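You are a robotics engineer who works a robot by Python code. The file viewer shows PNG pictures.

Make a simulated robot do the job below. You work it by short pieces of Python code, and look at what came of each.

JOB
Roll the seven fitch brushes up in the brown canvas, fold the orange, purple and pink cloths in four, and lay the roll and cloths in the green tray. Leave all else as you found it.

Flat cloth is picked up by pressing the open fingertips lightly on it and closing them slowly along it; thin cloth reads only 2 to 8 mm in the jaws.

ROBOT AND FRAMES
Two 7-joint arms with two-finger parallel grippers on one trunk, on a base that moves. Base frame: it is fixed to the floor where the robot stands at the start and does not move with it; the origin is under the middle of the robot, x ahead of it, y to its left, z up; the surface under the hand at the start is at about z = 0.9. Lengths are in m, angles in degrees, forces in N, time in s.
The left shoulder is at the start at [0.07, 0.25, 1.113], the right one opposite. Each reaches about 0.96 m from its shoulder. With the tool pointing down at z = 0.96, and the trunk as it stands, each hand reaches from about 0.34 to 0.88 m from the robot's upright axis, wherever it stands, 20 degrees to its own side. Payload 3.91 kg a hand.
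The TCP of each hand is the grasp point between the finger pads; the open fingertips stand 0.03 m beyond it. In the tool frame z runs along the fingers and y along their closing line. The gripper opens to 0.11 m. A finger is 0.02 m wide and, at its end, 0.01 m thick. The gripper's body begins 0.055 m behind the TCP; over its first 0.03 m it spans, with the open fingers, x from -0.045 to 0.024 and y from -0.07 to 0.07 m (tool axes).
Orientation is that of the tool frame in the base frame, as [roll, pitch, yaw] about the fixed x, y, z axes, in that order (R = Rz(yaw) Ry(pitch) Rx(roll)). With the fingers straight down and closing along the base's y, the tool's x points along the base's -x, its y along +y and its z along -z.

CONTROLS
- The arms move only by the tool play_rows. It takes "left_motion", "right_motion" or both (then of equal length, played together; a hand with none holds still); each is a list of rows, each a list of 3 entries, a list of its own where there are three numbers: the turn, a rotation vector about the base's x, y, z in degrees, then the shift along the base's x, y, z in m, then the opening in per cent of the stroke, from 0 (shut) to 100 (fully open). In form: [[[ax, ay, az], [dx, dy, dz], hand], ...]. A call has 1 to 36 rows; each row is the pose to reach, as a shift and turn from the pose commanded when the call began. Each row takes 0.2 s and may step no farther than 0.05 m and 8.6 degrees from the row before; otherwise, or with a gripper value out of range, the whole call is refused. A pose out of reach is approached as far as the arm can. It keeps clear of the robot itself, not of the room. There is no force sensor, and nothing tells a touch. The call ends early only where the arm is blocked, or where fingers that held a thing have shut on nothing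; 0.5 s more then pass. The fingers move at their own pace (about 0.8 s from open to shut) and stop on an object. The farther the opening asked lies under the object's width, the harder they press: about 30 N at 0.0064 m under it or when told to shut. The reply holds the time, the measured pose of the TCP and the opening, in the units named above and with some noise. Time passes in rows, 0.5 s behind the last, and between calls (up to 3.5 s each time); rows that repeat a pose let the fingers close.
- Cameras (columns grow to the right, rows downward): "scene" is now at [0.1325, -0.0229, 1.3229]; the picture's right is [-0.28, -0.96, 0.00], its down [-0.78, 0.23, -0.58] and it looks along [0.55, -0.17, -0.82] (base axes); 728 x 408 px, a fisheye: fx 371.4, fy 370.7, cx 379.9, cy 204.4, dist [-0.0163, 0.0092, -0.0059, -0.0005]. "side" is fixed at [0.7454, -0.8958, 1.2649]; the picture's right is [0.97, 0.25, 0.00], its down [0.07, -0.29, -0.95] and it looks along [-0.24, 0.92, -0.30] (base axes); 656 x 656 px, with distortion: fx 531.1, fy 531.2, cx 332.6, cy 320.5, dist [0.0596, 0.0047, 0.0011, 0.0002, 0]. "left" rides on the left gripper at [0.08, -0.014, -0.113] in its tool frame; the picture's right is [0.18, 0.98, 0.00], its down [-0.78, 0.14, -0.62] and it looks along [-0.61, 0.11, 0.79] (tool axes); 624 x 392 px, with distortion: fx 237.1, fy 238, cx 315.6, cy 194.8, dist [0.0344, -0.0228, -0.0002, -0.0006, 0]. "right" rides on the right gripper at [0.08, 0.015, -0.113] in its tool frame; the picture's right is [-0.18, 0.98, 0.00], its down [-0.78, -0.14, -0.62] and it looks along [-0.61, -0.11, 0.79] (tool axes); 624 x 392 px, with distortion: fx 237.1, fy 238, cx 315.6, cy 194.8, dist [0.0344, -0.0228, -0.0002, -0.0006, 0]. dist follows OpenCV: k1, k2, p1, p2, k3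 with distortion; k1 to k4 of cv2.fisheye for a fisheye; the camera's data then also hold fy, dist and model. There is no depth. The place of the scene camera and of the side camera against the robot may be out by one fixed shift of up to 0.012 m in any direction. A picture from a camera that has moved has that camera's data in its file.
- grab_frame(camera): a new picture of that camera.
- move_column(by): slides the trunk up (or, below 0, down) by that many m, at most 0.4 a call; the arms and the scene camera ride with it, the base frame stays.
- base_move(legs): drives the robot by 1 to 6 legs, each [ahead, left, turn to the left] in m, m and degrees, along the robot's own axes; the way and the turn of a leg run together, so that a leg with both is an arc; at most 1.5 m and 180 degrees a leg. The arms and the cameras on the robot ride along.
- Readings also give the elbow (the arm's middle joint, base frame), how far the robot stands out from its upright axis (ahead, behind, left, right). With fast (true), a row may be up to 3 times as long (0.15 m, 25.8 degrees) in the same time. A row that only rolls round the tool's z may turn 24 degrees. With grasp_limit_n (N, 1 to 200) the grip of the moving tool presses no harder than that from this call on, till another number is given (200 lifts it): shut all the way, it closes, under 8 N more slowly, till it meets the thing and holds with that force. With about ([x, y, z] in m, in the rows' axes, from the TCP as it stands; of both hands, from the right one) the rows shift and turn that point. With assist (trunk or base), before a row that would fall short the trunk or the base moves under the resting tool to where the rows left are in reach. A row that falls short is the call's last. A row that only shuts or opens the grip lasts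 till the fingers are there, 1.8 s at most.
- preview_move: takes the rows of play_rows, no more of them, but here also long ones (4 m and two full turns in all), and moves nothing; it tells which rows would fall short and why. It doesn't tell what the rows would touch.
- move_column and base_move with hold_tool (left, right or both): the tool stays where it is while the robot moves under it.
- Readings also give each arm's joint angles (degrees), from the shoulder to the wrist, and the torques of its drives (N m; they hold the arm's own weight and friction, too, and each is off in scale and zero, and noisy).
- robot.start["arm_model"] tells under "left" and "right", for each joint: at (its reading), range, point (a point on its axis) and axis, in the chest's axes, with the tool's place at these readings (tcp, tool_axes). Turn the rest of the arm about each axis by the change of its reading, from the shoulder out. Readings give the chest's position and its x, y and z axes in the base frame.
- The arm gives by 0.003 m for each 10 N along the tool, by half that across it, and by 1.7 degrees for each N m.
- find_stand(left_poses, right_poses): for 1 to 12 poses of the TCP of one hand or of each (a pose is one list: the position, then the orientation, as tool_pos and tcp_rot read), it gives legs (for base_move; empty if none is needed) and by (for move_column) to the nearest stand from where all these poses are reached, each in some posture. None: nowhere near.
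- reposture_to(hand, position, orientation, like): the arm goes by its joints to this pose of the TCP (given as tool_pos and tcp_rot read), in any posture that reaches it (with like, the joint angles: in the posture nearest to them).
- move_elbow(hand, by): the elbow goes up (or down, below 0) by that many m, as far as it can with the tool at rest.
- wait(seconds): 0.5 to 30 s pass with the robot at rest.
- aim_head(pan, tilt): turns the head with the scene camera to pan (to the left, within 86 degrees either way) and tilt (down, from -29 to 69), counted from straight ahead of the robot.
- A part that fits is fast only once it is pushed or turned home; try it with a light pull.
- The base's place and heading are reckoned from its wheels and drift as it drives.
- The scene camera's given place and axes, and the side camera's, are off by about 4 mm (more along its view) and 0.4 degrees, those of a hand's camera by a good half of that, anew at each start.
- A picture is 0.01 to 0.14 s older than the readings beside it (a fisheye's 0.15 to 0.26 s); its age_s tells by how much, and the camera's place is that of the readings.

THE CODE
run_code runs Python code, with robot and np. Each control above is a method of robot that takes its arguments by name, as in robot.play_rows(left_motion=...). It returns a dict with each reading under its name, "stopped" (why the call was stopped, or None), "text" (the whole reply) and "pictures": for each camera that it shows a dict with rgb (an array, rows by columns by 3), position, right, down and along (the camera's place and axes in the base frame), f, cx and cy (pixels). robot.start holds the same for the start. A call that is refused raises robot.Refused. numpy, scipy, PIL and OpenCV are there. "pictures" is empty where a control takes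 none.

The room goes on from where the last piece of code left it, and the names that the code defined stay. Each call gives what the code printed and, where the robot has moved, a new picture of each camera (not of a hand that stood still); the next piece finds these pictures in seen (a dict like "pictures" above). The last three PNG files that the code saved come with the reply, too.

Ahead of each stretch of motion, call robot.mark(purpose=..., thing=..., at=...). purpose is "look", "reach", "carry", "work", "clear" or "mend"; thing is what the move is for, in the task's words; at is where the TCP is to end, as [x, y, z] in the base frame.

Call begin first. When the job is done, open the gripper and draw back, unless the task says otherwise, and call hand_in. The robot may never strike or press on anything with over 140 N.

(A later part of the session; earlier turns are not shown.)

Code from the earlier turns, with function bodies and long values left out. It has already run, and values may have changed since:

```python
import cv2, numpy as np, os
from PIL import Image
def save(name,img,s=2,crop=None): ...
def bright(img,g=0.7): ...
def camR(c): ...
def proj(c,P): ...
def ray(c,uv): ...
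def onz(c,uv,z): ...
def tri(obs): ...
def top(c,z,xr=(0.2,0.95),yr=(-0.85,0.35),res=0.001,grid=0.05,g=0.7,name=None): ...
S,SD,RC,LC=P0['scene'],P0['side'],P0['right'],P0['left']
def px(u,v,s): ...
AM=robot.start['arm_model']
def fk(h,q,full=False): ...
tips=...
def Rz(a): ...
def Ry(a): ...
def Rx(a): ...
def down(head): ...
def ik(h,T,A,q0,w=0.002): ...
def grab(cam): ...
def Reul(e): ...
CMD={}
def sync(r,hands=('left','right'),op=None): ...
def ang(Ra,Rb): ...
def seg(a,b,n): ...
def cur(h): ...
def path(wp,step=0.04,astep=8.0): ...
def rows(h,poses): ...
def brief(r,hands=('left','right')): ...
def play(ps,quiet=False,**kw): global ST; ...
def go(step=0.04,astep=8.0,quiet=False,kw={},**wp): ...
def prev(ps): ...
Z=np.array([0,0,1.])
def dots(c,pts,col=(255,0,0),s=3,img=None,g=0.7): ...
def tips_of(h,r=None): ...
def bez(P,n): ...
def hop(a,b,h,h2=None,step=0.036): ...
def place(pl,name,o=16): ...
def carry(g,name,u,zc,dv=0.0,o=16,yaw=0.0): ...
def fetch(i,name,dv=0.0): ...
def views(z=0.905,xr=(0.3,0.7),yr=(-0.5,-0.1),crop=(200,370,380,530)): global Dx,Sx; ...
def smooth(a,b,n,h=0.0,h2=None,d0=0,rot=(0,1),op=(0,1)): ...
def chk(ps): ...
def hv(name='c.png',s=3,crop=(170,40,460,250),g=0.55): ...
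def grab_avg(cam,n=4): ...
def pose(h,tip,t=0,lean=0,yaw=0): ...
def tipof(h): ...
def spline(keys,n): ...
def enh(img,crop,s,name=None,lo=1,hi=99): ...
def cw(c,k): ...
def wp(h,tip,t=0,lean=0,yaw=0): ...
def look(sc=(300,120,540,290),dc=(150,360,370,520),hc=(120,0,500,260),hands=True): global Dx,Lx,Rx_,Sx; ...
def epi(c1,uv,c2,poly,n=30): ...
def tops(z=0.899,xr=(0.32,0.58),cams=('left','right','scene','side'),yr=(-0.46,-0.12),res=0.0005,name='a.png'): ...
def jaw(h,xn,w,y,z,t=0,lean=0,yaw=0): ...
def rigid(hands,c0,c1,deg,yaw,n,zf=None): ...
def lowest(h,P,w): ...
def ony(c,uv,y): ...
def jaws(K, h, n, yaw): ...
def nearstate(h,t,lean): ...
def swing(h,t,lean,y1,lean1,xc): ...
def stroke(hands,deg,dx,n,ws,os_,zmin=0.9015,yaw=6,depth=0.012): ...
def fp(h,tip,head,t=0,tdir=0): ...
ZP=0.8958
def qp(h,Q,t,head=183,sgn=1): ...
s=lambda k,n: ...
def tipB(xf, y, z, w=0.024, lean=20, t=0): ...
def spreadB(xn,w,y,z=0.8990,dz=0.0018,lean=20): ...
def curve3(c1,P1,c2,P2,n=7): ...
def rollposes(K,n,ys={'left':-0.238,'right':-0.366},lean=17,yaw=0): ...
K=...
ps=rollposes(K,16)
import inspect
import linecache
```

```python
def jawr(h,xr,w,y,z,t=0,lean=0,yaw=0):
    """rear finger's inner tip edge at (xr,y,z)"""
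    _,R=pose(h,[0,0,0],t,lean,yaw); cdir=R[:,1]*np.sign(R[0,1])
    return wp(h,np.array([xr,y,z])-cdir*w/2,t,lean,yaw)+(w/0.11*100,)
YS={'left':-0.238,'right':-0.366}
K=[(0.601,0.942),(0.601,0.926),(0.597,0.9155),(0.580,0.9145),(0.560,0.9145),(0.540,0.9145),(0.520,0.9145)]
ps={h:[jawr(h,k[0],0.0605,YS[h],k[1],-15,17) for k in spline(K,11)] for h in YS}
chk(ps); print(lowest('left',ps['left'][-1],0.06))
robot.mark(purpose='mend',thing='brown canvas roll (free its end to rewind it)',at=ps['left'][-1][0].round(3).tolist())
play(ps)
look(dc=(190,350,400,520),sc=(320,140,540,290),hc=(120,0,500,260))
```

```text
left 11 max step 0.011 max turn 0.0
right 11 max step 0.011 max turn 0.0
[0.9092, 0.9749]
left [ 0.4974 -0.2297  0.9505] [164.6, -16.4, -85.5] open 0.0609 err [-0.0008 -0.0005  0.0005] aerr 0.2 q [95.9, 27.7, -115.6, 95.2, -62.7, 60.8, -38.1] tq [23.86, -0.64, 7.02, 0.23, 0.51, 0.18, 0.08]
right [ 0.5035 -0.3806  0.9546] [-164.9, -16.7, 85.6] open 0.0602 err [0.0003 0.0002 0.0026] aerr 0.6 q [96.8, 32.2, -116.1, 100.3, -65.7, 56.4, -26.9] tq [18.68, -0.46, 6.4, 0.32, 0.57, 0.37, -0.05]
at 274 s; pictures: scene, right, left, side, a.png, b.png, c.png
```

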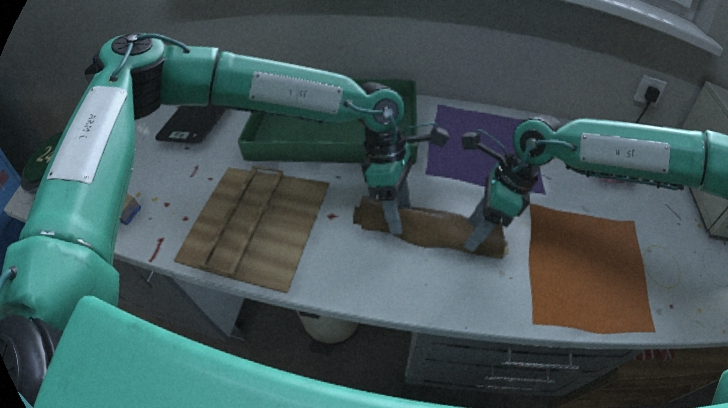

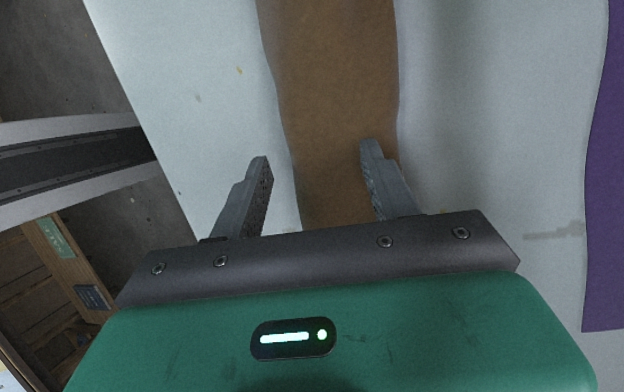

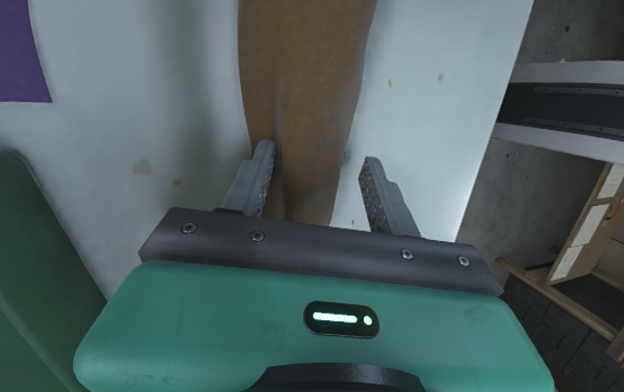

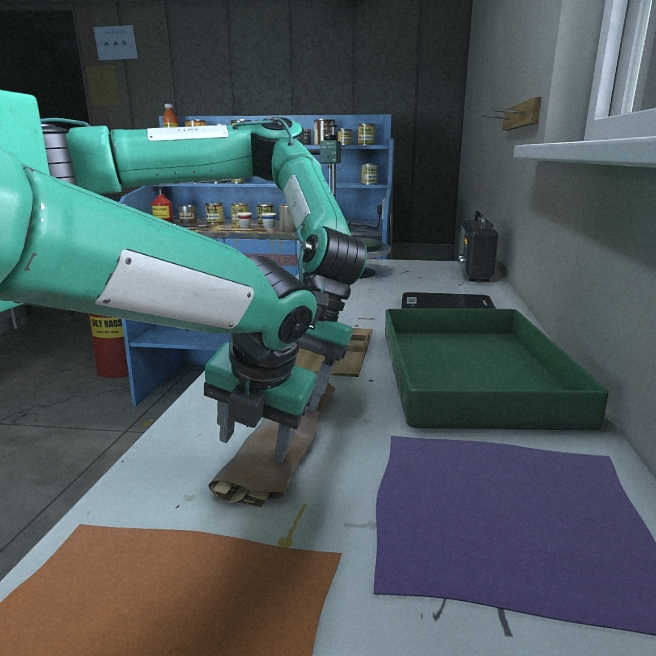

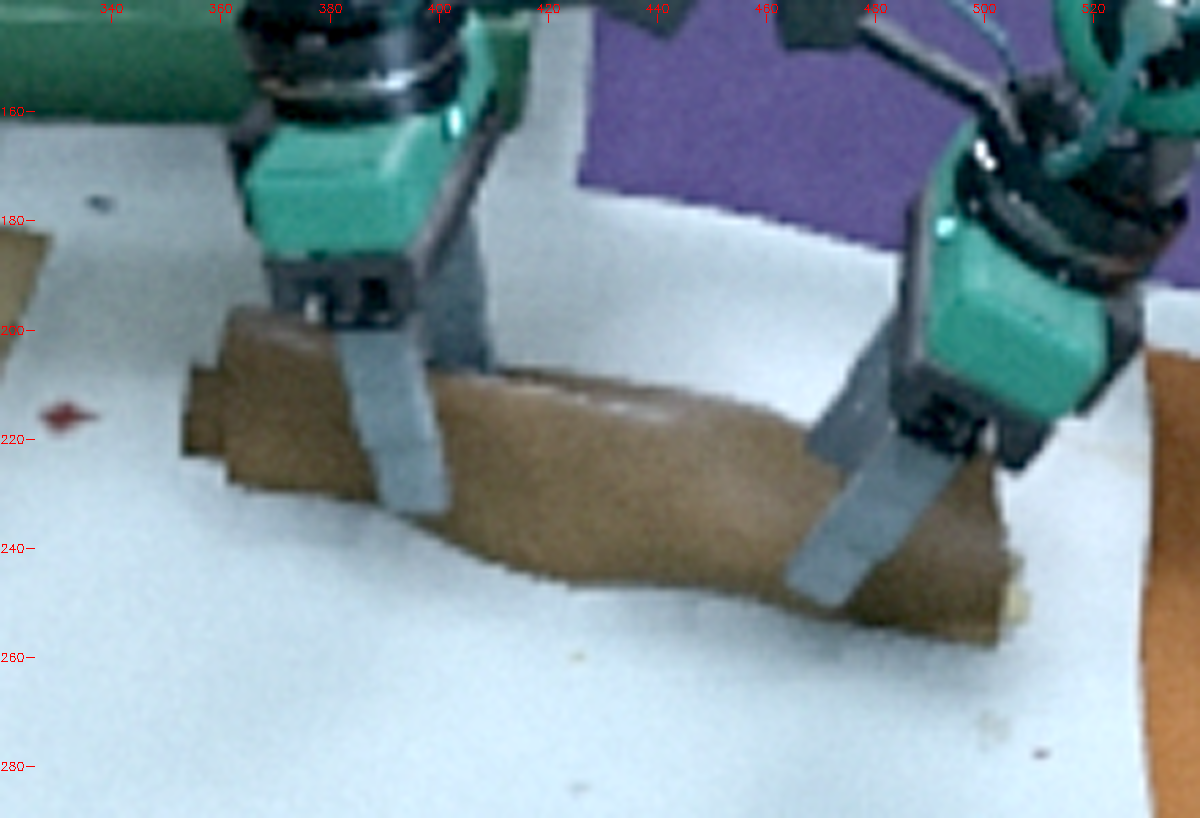

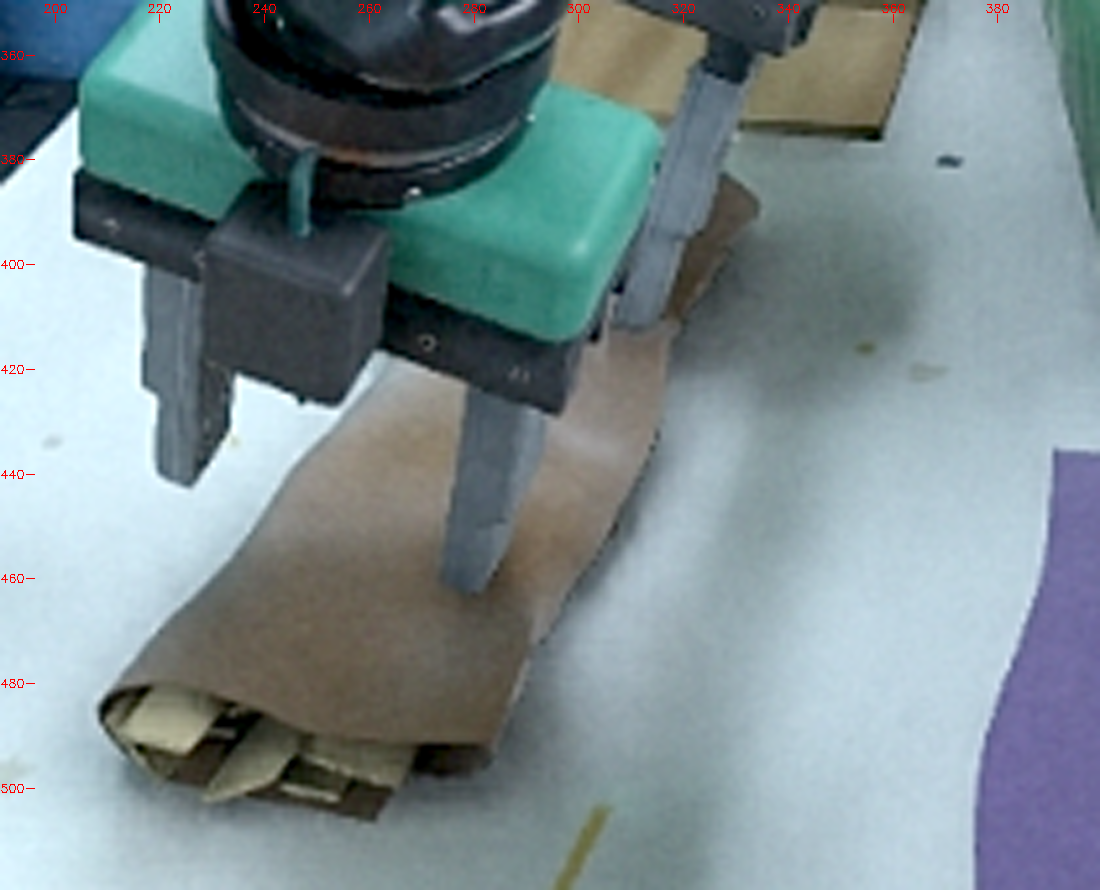

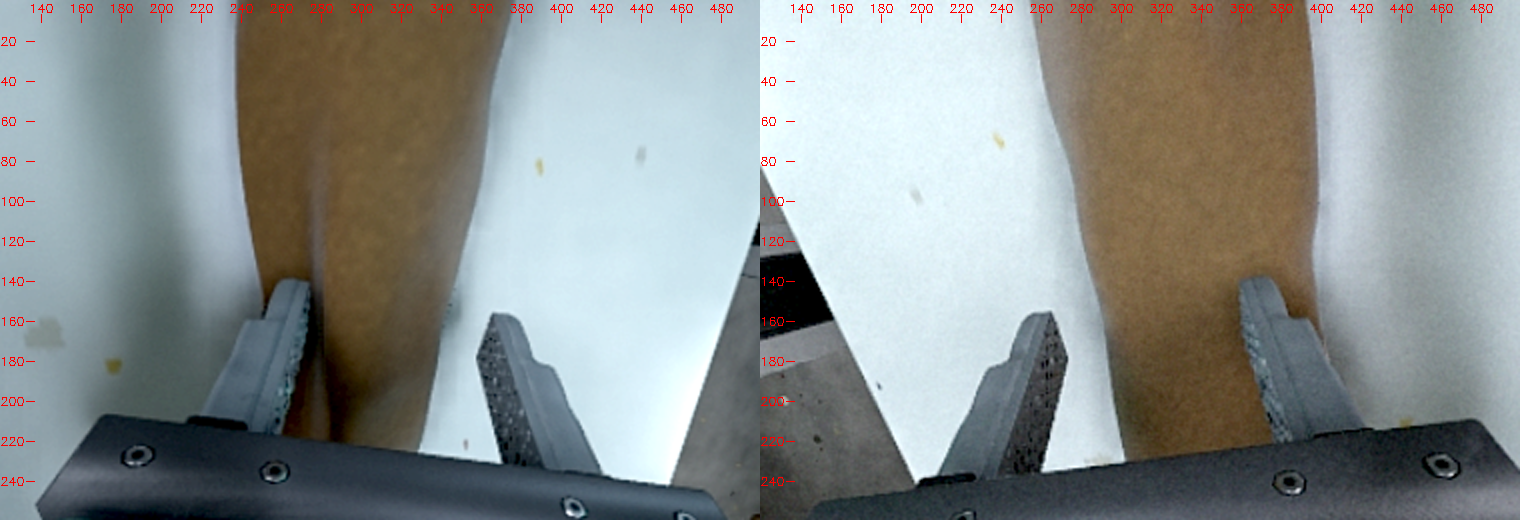

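```python
Lx=grab_avg('left',5); Dx=grab_avg('side',8); Sx=grab_avg('scene',8); Rx_=grab_avg('right',5)
tops(z=0.91,xr=(0.42,0.60),yr=(-0.46,-0.12),name='a.png')
enh(Dx['rgb'],(200,465,300,515),12,'b.png',hi=70)
enh(Sx['rgb'],(345,185,405,240),12,'c.png',hi=70)
Lw,Rw,Sw,Dw=cw(Lx,'left'),cw(Rx_,'right'),cw(Sx,'scene'),cw(Dx,'side')
for uv in [(209,485),(261,506),(283,496)]: print(ony(Dw,uv,-0.435).round(3),onz(Dw,uv,0.90).round(3))
```

```text
[ 0.466 -0.435  0.913] [ 0.456 -0.418  0.9  ]
[ 0.526 -0.435  0.897] [ 0.528 -0.439  0.9  ]
[ 0.552 -0.435  0.914] [ 0.545 -0.417  0.9  ]
at 274 s; pictures: a.png, b.png, c.png
```

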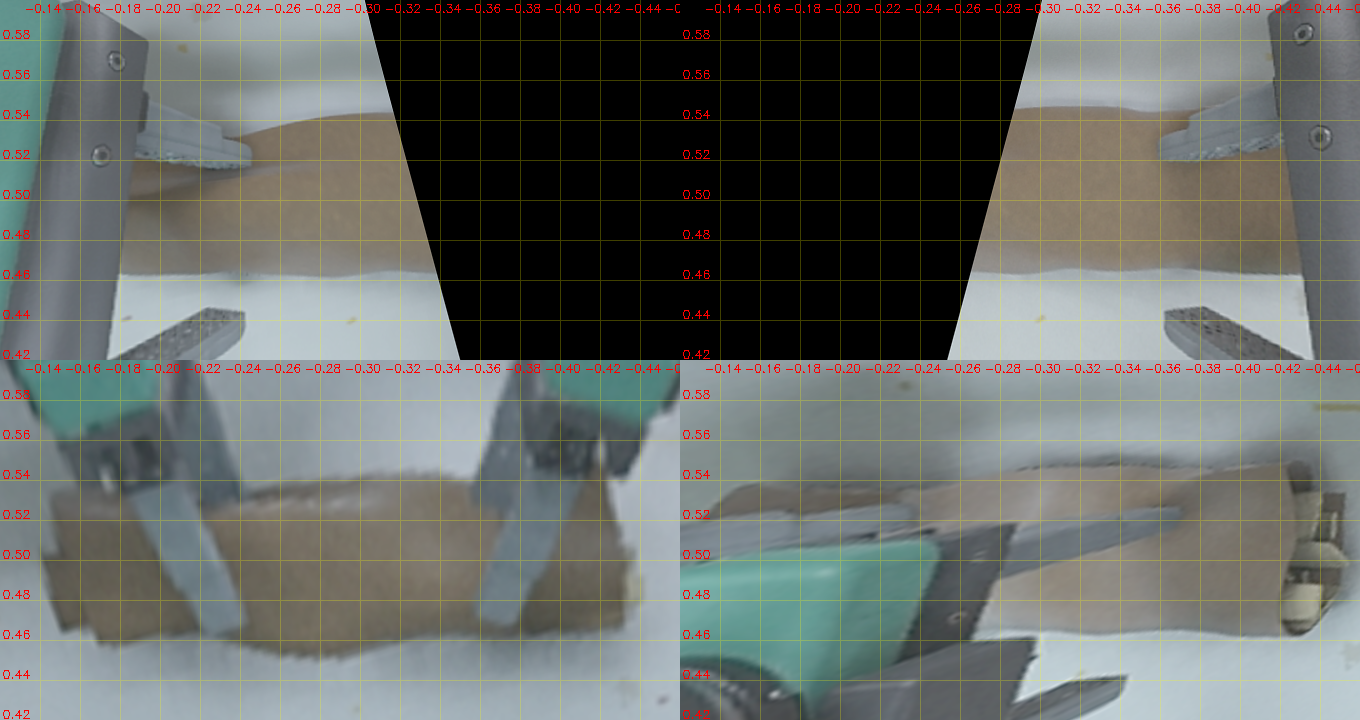

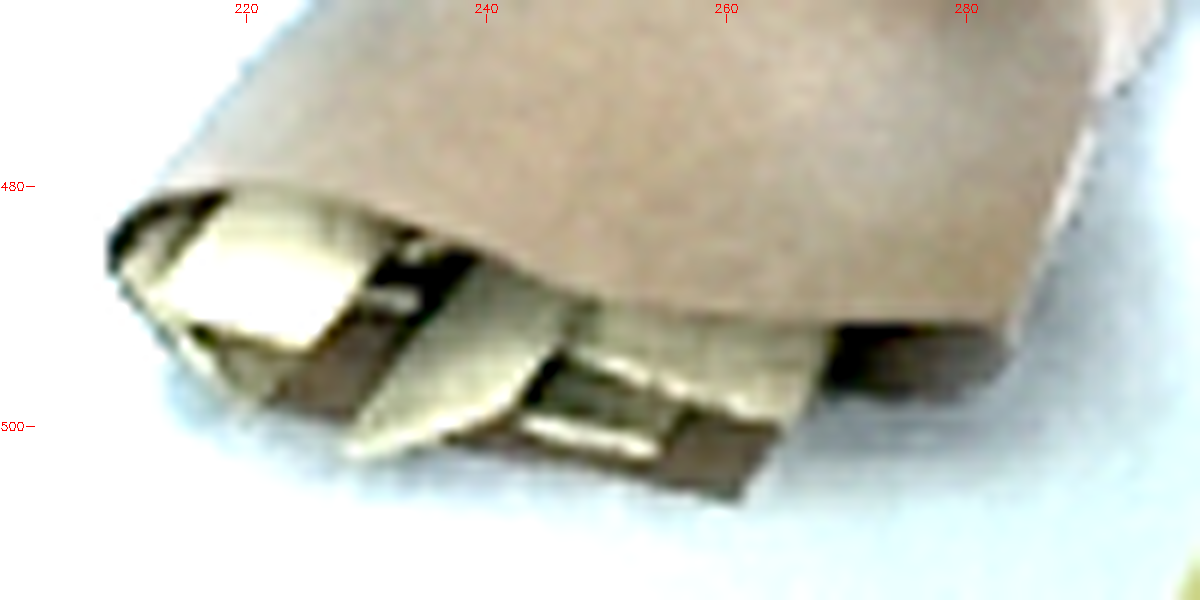

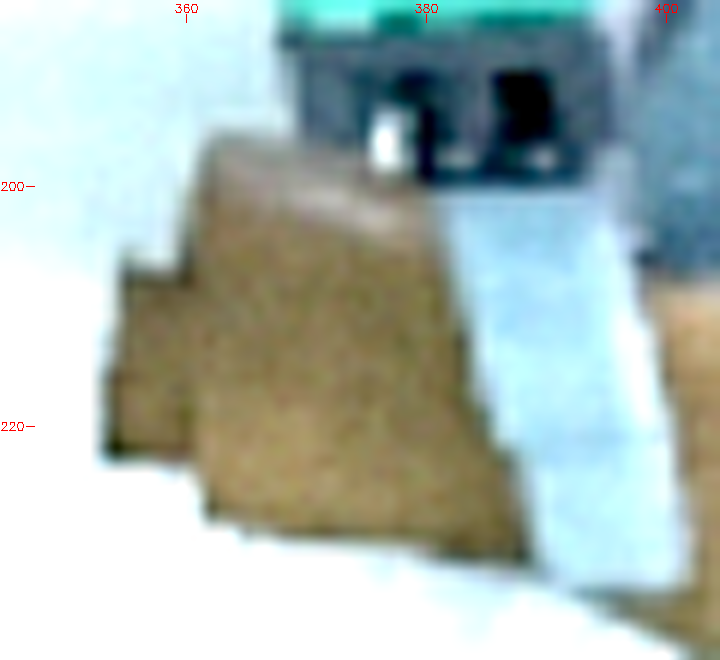

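```python
for nm in ['tips','heads','B0','CC','VB','ZT','ZC']:
    print(nm,np.array(globals()[nm]))
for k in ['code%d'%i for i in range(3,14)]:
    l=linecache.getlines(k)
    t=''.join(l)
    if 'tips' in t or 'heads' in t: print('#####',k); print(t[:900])
```

```text
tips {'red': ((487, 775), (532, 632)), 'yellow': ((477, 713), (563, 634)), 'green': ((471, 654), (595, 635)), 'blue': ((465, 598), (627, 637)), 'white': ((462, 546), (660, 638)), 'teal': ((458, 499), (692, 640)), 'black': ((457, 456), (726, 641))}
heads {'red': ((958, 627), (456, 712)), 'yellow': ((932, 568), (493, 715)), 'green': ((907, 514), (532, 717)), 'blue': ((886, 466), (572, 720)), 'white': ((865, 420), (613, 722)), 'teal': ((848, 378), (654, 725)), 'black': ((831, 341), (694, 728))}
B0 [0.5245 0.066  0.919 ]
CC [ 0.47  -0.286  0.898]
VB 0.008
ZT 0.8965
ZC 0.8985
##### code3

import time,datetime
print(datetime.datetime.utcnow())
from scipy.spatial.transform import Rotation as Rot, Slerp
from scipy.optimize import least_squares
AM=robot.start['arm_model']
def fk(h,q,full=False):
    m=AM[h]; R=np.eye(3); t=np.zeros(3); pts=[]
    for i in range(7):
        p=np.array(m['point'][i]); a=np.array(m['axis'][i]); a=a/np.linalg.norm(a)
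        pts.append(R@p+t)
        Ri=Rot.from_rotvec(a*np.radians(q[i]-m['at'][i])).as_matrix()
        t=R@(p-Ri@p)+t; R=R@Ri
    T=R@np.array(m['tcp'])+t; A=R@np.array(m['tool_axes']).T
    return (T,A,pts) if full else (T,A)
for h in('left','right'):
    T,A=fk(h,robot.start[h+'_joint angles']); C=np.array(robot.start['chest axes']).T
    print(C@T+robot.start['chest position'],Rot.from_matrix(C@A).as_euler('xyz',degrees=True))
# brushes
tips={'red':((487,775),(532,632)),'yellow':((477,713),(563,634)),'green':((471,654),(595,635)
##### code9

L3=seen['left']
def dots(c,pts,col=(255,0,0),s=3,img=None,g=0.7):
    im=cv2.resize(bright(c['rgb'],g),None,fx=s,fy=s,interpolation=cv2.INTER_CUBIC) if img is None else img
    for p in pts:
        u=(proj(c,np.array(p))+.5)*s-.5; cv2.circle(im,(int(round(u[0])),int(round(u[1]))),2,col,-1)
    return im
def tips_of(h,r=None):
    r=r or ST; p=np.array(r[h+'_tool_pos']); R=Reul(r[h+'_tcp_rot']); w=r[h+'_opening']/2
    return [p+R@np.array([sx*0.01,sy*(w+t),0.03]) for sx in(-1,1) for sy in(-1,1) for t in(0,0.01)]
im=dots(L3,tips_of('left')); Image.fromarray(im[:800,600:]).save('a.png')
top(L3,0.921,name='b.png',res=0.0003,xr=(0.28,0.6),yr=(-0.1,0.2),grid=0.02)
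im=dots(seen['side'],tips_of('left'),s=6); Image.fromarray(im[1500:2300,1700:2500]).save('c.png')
at 274 s; pictures: none, as the robot has not moved
```

```python
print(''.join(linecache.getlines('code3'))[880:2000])
try:
    for k in tips:
        a=tri([(SD,np.array(tips[k][0])),(LC,np.array(tips[k][1]))])
except Exception as e: print(e)
im=top(robot.start['pictures']['scene'],0.919,xr=(0.22,0.62),yr=(-0.12,0.24),res=0.0005,grid=0.02,name='a.png')
for uv in [(229,502),(262,499),(254,502),(225,494),(220,498)]: print(uv,[onz(Dw,uv,z).round(3).tolist() for z in (0.901,0.908,0.915)])
for uv in [(508,247),(508,250),(506,243)]: print(uv,[onz(Sw,uv,z).round(3).tolist() for z in (0.901,0.908,0.915)])
```

```text
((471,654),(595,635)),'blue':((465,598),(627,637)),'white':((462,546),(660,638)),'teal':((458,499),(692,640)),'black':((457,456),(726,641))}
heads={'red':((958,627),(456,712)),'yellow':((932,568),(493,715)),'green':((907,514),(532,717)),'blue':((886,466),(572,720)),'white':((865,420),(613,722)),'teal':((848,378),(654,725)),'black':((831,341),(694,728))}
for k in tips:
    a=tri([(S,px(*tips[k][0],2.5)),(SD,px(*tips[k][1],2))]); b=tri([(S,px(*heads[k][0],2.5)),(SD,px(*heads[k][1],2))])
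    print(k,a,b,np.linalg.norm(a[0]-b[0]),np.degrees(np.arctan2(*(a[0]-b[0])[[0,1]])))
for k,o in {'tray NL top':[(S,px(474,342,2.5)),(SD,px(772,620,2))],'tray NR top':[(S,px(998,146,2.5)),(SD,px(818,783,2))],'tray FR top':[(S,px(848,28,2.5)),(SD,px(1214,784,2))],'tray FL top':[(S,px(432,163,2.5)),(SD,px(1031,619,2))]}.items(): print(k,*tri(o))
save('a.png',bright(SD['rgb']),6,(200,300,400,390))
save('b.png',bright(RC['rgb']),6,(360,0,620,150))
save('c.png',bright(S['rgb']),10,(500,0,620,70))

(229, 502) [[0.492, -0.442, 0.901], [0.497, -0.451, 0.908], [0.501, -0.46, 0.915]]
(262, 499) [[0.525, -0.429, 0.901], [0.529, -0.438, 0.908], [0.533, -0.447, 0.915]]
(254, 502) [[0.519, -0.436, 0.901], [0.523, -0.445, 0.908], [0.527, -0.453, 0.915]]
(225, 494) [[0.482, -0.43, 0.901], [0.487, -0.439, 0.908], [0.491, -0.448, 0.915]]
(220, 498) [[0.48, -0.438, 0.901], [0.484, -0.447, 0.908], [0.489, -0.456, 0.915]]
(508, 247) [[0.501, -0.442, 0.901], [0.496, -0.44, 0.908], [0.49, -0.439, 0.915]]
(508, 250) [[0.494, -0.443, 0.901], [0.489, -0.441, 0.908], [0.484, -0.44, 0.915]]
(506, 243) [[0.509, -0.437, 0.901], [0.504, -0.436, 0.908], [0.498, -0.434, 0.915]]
at 274 s; pictures: a.png
```

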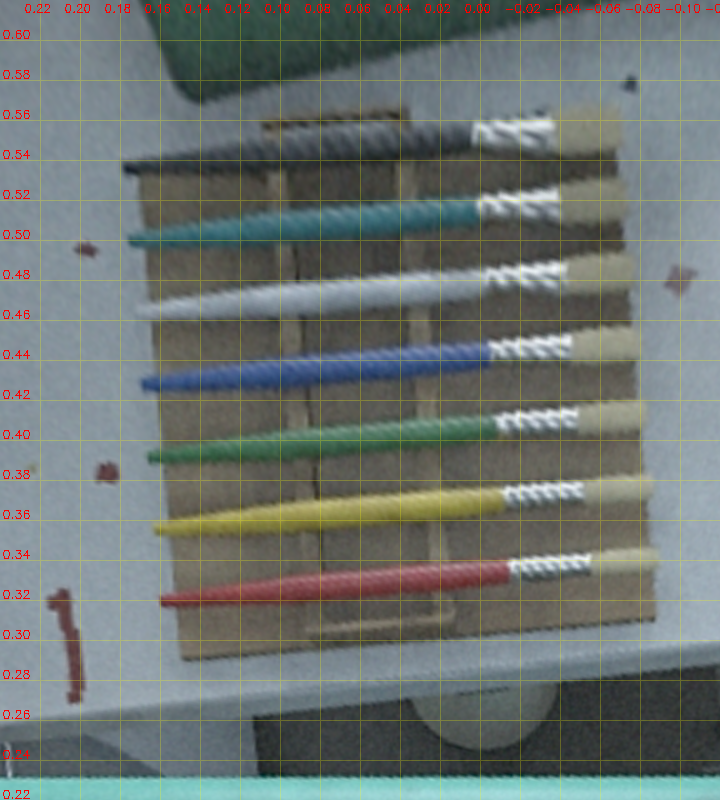

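```python
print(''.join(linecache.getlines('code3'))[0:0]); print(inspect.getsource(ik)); print(AM['left']['range'],AM['right']['range'])
Sx=grab_avg('scene',6); Dx=grab_avg('side',5); Sw,Dw=cw(Sx,'scene'),cw(Dx,'side')
a=top(Sw,0.899,xr=(0.3,1.0),yr=(-0.95,-0.15),res=0.001,grid=0.05); b=top(Dw,0.899,xr=(0.3,1.0),yr=(-0.95,-0.15),res=0.001,grid=0.05)
Image.fromarray(np.hstack([a,b])).save('a.png')
def reach(h,P):
    r=robot.preview_move(**{h+'_motion':rows(h,[P+(38,) if len(P)==2 else P])}); return r['text']
for h,y in(('left',-0.29),('right',-0.49)):
    for x,t in((0.66,35),(0.72,-25),(0.72,-35),(0.72,-42),(0.66,-42)):
        print(h,x,t,reach(h,fp(h,[x,y,0.91],186,t,6))[:230])
```

```text
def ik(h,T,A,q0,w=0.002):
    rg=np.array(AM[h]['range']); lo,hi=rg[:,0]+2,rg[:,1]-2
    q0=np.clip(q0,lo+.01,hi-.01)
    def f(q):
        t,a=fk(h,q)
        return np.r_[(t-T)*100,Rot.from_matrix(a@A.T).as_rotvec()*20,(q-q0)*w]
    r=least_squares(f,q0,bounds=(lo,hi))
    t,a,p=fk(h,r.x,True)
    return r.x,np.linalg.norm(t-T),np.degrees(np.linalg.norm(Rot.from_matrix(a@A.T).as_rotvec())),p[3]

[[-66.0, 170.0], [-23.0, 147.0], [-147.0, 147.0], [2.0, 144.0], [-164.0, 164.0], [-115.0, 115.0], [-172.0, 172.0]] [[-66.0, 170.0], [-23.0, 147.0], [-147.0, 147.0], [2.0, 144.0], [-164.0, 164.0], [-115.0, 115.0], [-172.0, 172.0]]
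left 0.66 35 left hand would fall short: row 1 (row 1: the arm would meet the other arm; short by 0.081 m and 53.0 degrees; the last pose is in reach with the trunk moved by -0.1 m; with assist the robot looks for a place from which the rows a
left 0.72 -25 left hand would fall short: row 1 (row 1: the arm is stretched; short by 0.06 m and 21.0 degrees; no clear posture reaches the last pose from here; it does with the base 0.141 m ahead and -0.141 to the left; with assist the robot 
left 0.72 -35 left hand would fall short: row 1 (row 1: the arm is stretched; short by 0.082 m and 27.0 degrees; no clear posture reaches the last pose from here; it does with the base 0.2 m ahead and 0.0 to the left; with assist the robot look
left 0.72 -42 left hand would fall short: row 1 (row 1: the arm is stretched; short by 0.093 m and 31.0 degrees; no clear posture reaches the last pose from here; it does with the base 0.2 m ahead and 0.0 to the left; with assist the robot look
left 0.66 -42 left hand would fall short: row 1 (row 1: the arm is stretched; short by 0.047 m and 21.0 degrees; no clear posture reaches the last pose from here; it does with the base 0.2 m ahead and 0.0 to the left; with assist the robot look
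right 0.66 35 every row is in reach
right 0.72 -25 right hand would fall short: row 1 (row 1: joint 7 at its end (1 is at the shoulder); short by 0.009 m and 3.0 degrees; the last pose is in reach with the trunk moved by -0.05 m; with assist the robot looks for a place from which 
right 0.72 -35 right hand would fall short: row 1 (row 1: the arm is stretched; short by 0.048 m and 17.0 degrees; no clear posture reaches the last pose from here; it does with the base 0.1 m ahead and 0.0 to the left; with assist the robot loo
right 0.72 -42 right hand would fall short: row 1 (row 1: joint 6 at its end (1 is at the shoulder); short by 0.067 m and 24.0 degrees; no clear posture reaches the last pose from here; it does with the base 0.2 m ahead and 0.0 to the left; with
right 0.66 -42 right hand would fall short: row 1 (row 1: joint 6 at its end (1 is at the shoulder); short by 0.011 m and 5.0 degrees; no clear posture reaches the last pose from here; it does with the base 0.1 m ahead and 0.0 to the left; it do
at 274 s; pictures: scene, side, a.png
```

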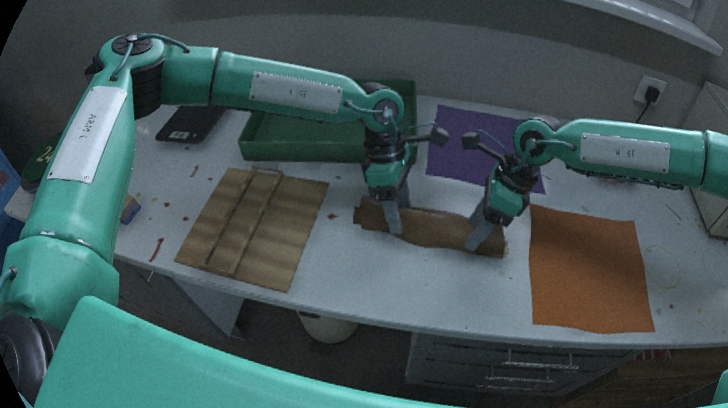

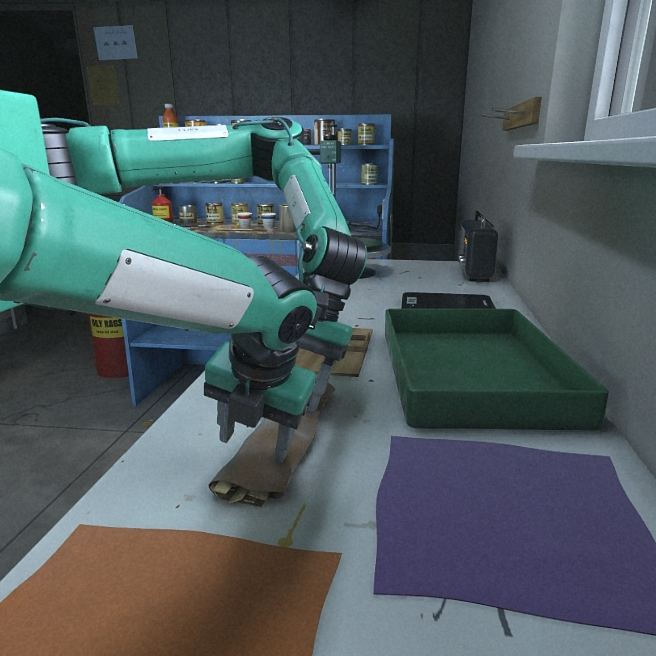

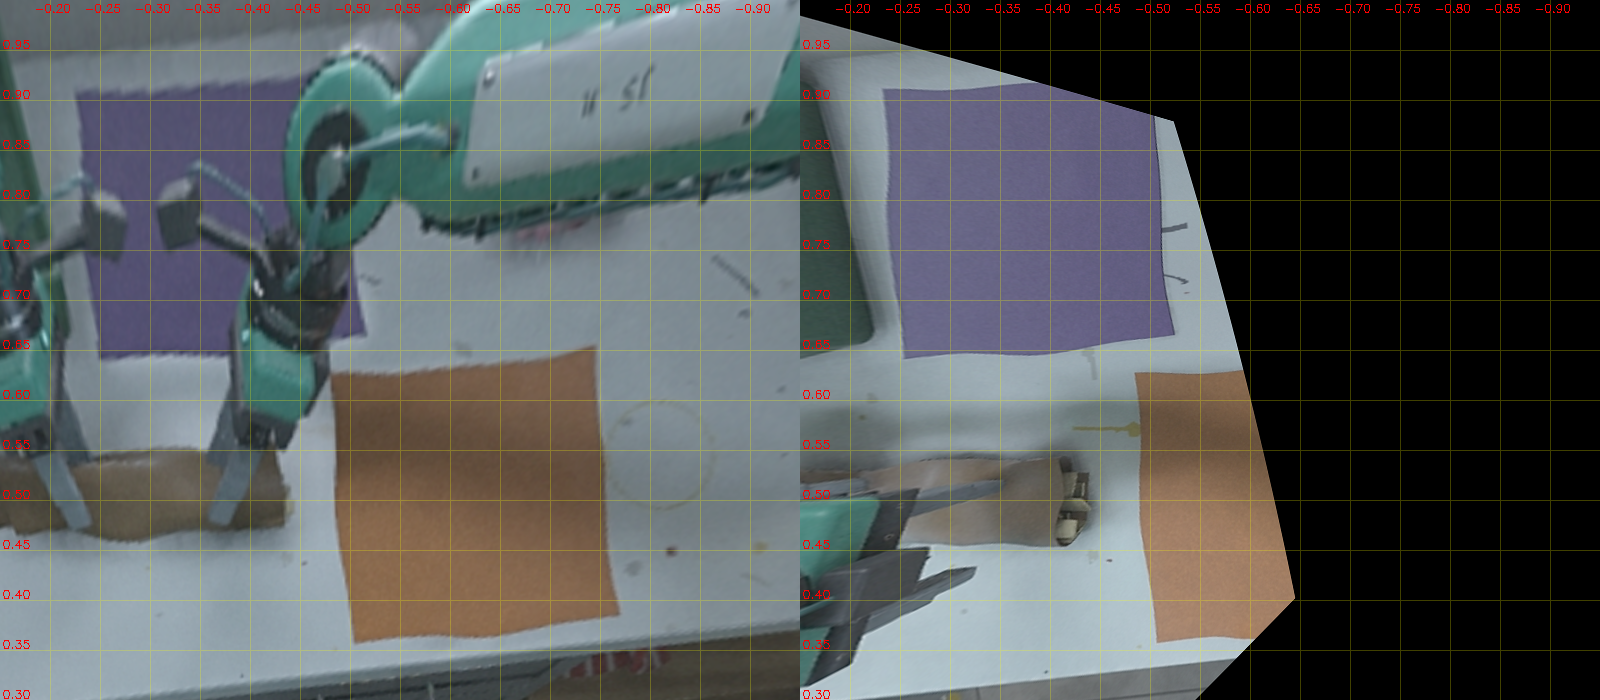

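```python
def uvf(o,hd):
    u=np.array([np.cos(np.radians(hd)),np.sin(np.radians(hd)),0]); v=np.array([-u[1],u[0],0]); return u,v
hd=5.8; u,v=uvf(0,hd)
NL=np.array([0.358,-0.505,0]); NR=np.array([0.385,-0.772,0])
A0={'left':NL-0.035*v+0.011*u,'right':NR+0.035*v+0.011*u}
hov={h:fp(h,A0[h]+Z*0.93,180+hd)+(38,) for h in A0}
ps={h:smooth(cur(h),hov[h],15,0.07,0.05,rot=(0.12,0.95),op=(0.15,0.8)) for h in A0}
chk(ps)
K=[(0,0.897,0),(0.03,1.0,0),(0.06,1.11,0),(0.09,1.18,0),(0.15,1.13,0),(0.235,1.04,0),(0.18,0.97,0),(0.10,0.905,0)]
full={h:ps[h][1::2]+[ps[h][-1]]+[fp(h,A0[h]+k[0]*u+Z*k[1]+(-0.014 if h=='left' else 0.014)*v,180+hd,k[2],hd)+(0,) for k in spline(K,14)] for h in A0}
r=prev(full)
for h in A0: print(np.array([p[0] for p in ps[h]]).round(3))
```

```text
left 15 max step 0.034 max turn 7.1
right 15 max step 0.037 max turn 8.0
every row is in reach
[[ 0.498 -0.23   0.965]
 [ 0.496 -0.234  0.984]
 [ 0.489 -0.251  0.998]
 [ 0.48  -0.275  1.006]
 [ 0.468 -0.303  1.009]
 [ 0.456 -0.332  1.011]
 [ 0.444 -0.363  1.012]
 [ 0.431 -0.394  1.011]
 [ 0.419 -0.425  1.01 ]
 [ 0.407 -0.455  1.007]
 [ 0.395 -0.482  1.004]
 [ 0.385 -0.507  0.999]
 [ 0.377 -0.527  0.991]
 [ 0.373 -0.538  0.975]
 [ 0.372 -0.539  0.96 ]]
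[[ 0.503 -0.381  0.969]
 [ 0.501 -0.389  0.989]
 [ 0.495 -0.41   1.002]
 [ 0.487 -0.438  1.008]
 [ 0.477 -0.469  1.012]
 [ 0.467 -0.503  1.013]
 [ 0.457 -0.538  1.014]
 [ 0.447 -0.574  1.013]
 [ 0.436 -0.609  1.012]
 [ 0.426 -0.643  1.009]
 [ 0.417 -0.675  1.006]
 [ 0.409 -0.703  1.002]
 [ 0.402 -0.727  0.994]
 [ 0.398 -0.741  0.979]
 [ 0.397 -0.742  0.962]]
at 274 s; pictures: scene, side
```

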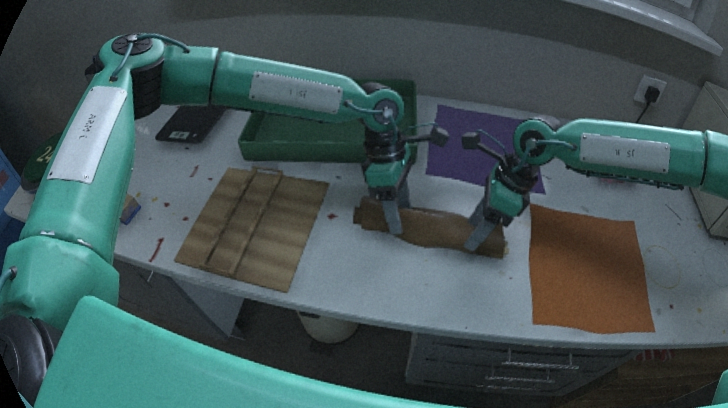

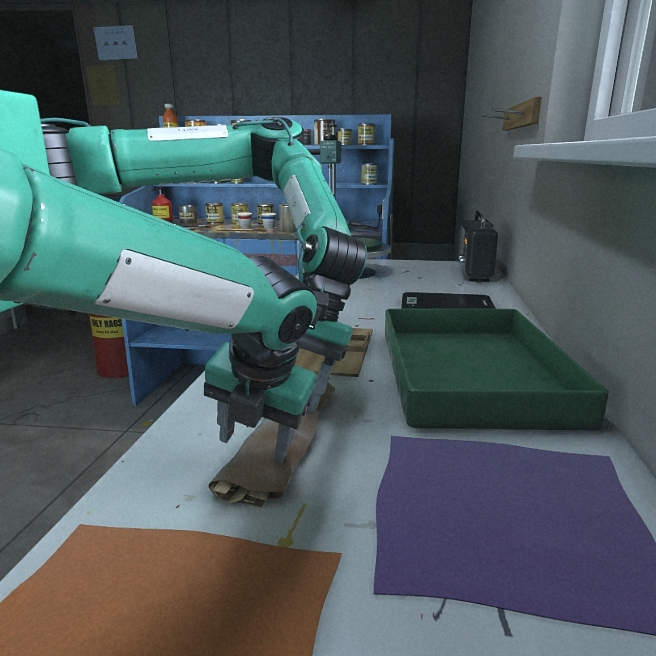

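```python
robot.mark(purpose='reach',thing='orange cloth (near corners)',at=hov['left'][0].round(3).tolist())
play(ps)
Sx=grab_avg('scene',4); Dx=grab_avg('side',3); Lx=grab_avg('left',3); Rx_=grab_avg('right',3)
tops(z=0.899,xr=(0.30,0.68),yr=(-0.84,-0.42),res=0.0006,cams=('left','right'),name='a.png')
enh(Dx['rgb'],(180,380,360,520),6,'b.png')
```

```text
left [ 0.3729 -0.5386  0.9601] [-179.9, -0.2, -174.1] open 0.0409 err [0.0004 0.0001 0.0001] aerr 0.2 q [98.6, -17.4, -110.8, 88.6, -80.5, 66.8, -76.9] tq [21.08, 3.85, 7.72, -1.12, 0.06, 0.11, -0.12]
right [ 0.3969 -0.7416  0.9626] [179.7, -0.1, -174.3] open 0.0411 err [-0.0005  0.0005  0.0006] aerr 0.3 q [104.9, 87.5, -121.0, 126.9, -99.2, 76.7, -140.1] tq [8.44, -3.99, 8.55, 1.12, 0.24, -0.04, -0.09]
at 278 s; pictures: scene, right, left, side, a.png, b.png
```

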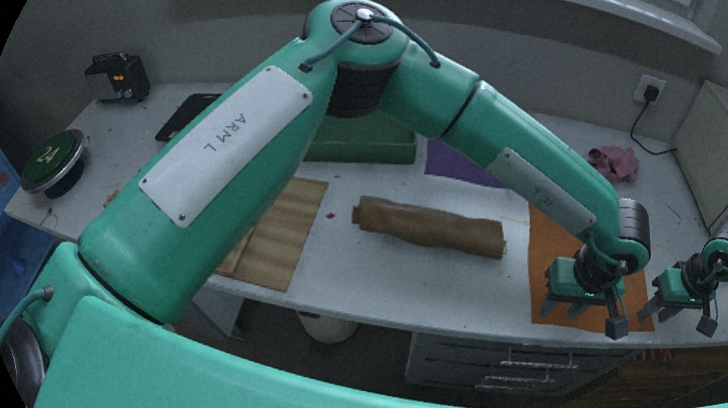

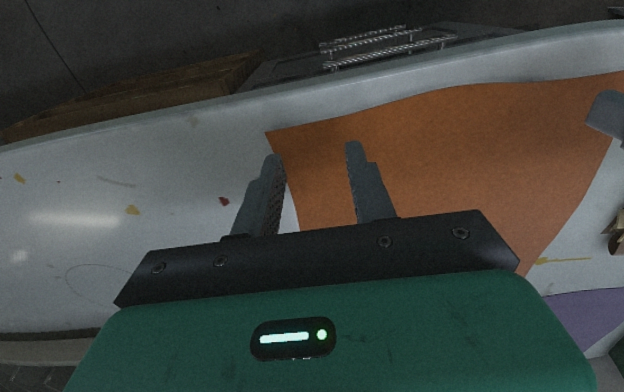

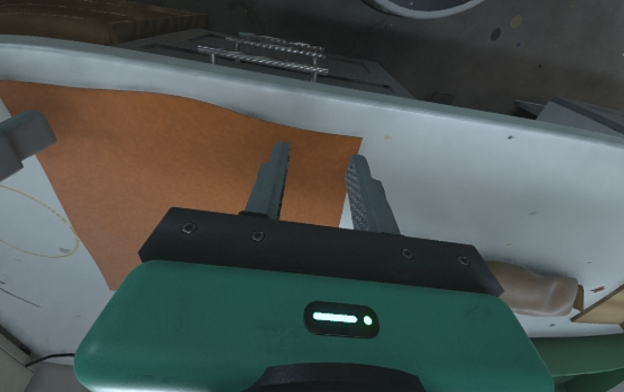

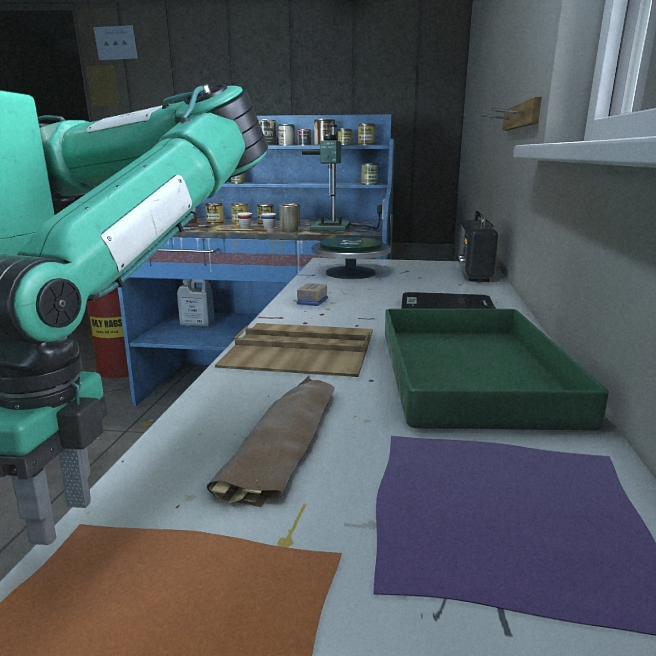

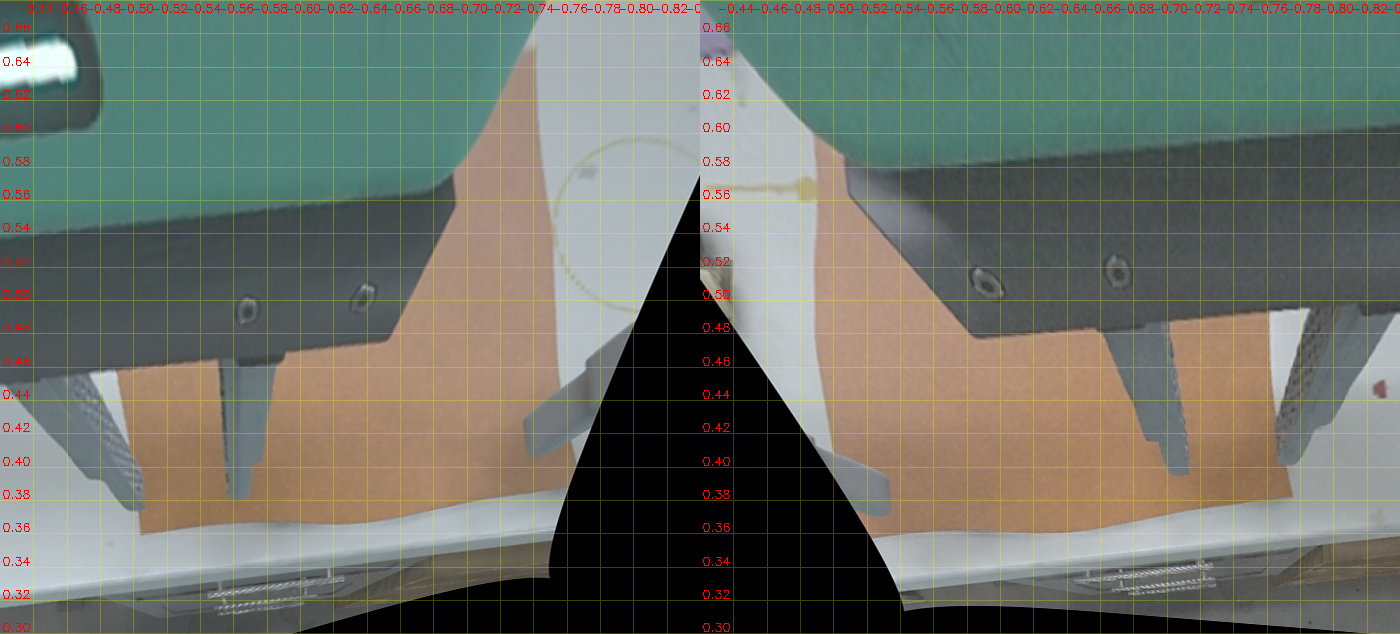

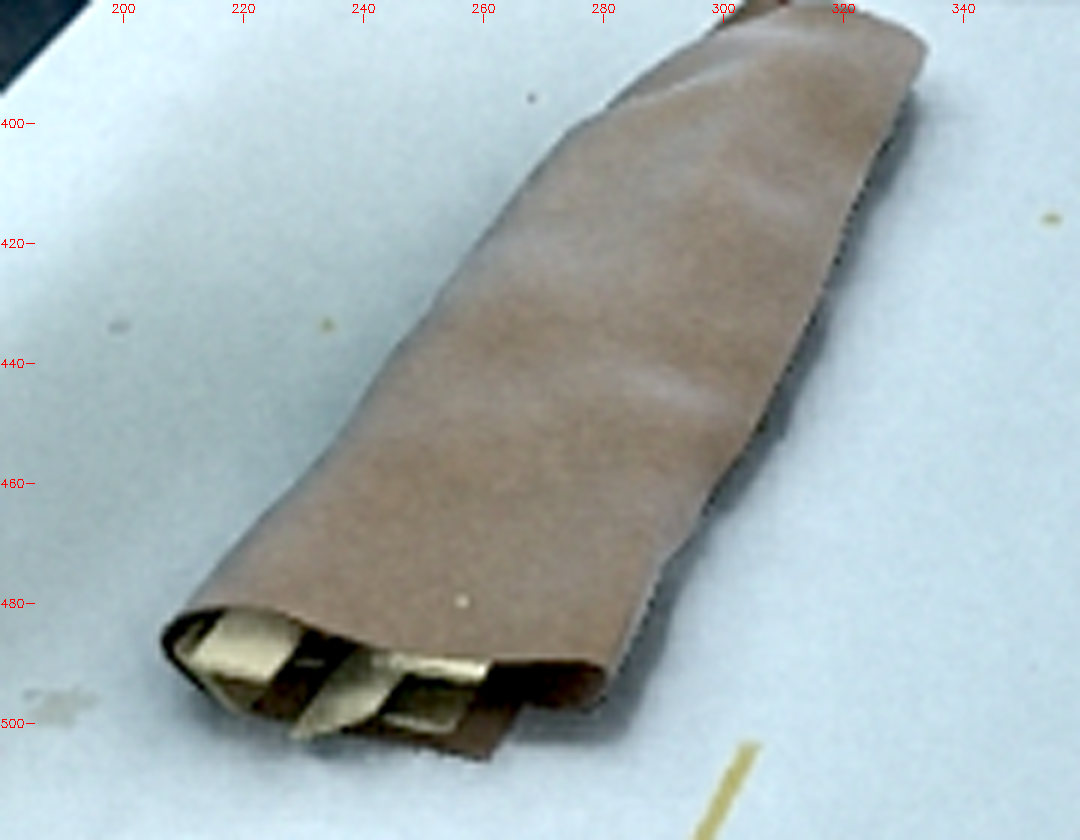

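```python
A0={'left':np.array([0.374,-0.538,0]),'right':np.array([0.388,-0.741,0])}
SG={'left':1,'right':-1}
ps={h:[fp(h,A0[h]+Z*z,180+hd)+(38,) for z in (0.914,0.903,0.898,ZP)] for h in A0}
robot.mark(purpose='reach',thing='orange cloth (near corners)',at=ps['left'][-1][0].round(3).tolist())
r=play(ps)
ez={h:r[h+'_tool_pos'][2]-CMD[h]['p'][2] for h in A0}; print(ez)
if min(ez.values())>0.0008:
    ps={h:[fp(h,A0[h]+Z*(ZP+0.0004*k/8)-SG[h]*0.014*k/8*v,180+hd)+(38*(1-k/8),) for k in list(range(1,9))+[8]] for h in A0}
    robot.mark(purpose='work',thing='orange cloth (pinch its near corners)',at=ps['left'][-1][0].round(3).tolist())
    play(ps)
Lx=grab_avg('left',2); Rx_=grab_avg('right',2)
Image.fromarray(np.hstack([enh(Lx['rgb'],(170,60,470,260),2.5),enh(Rx_['rgb'],(170,60,470,260),2.5)])).save('c.png')
```

```text
left [ 0.3743 -0.538   0.93  ] [-179.9, -0.1, -174.1] open 0.0409 err [0.0003 0.     0.0042] aerr 0.2 q [94.6, -17.7, -112.4, 87.0, -84.0, 66.3, -76.8] tq [17.81, 0.3, 4.42, 0.3, 0.22, -0.16, -0.1]
right [ 0.3926 -0.7462  0.9303] [179.9, 0.0, -174.2] open 0.0413 err [-0.0004  0.0008  0.0025] aerr 0.1 q [100.9, 86.9, -122.9, 125.6, -102.9, 71.8, -139.8] tq [6.4, -3.41, 6.57, 1.55, 0.15, -0.17, 0.02]
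{'left': np.float64(0.0041999999999999815), 'right': np.float64(0.0024999999999999467)}
left [ 0.3759 -0.5517  0.93  ] [179.9, -0.1, -174.1] open 0.0025 err [0.0005 0.0002 0.0038] aerr 0.2 q [94.1, -19.6, -112.1, 84.3, -83.4, 67.1, -77.6] tq [18.85, 1.45, 5.49, -0.49, -0.22, -0.51, 0.09]
right [ 0.3913 -0.7328  0.9304] [-179.9, 0.2, -174.2] open 0.0 err [-0.0003  0.0003  0.0022] aerr 0.2 q [100.2, 85.4, -122.6, 126.9, -103.7, 71.7, -136.9] tq [6.86, -2.39, 6.16, 1.75, 0.45, -0.13, 0.0]
at 282 s; pictures: scene, right, left, side, c.png
```

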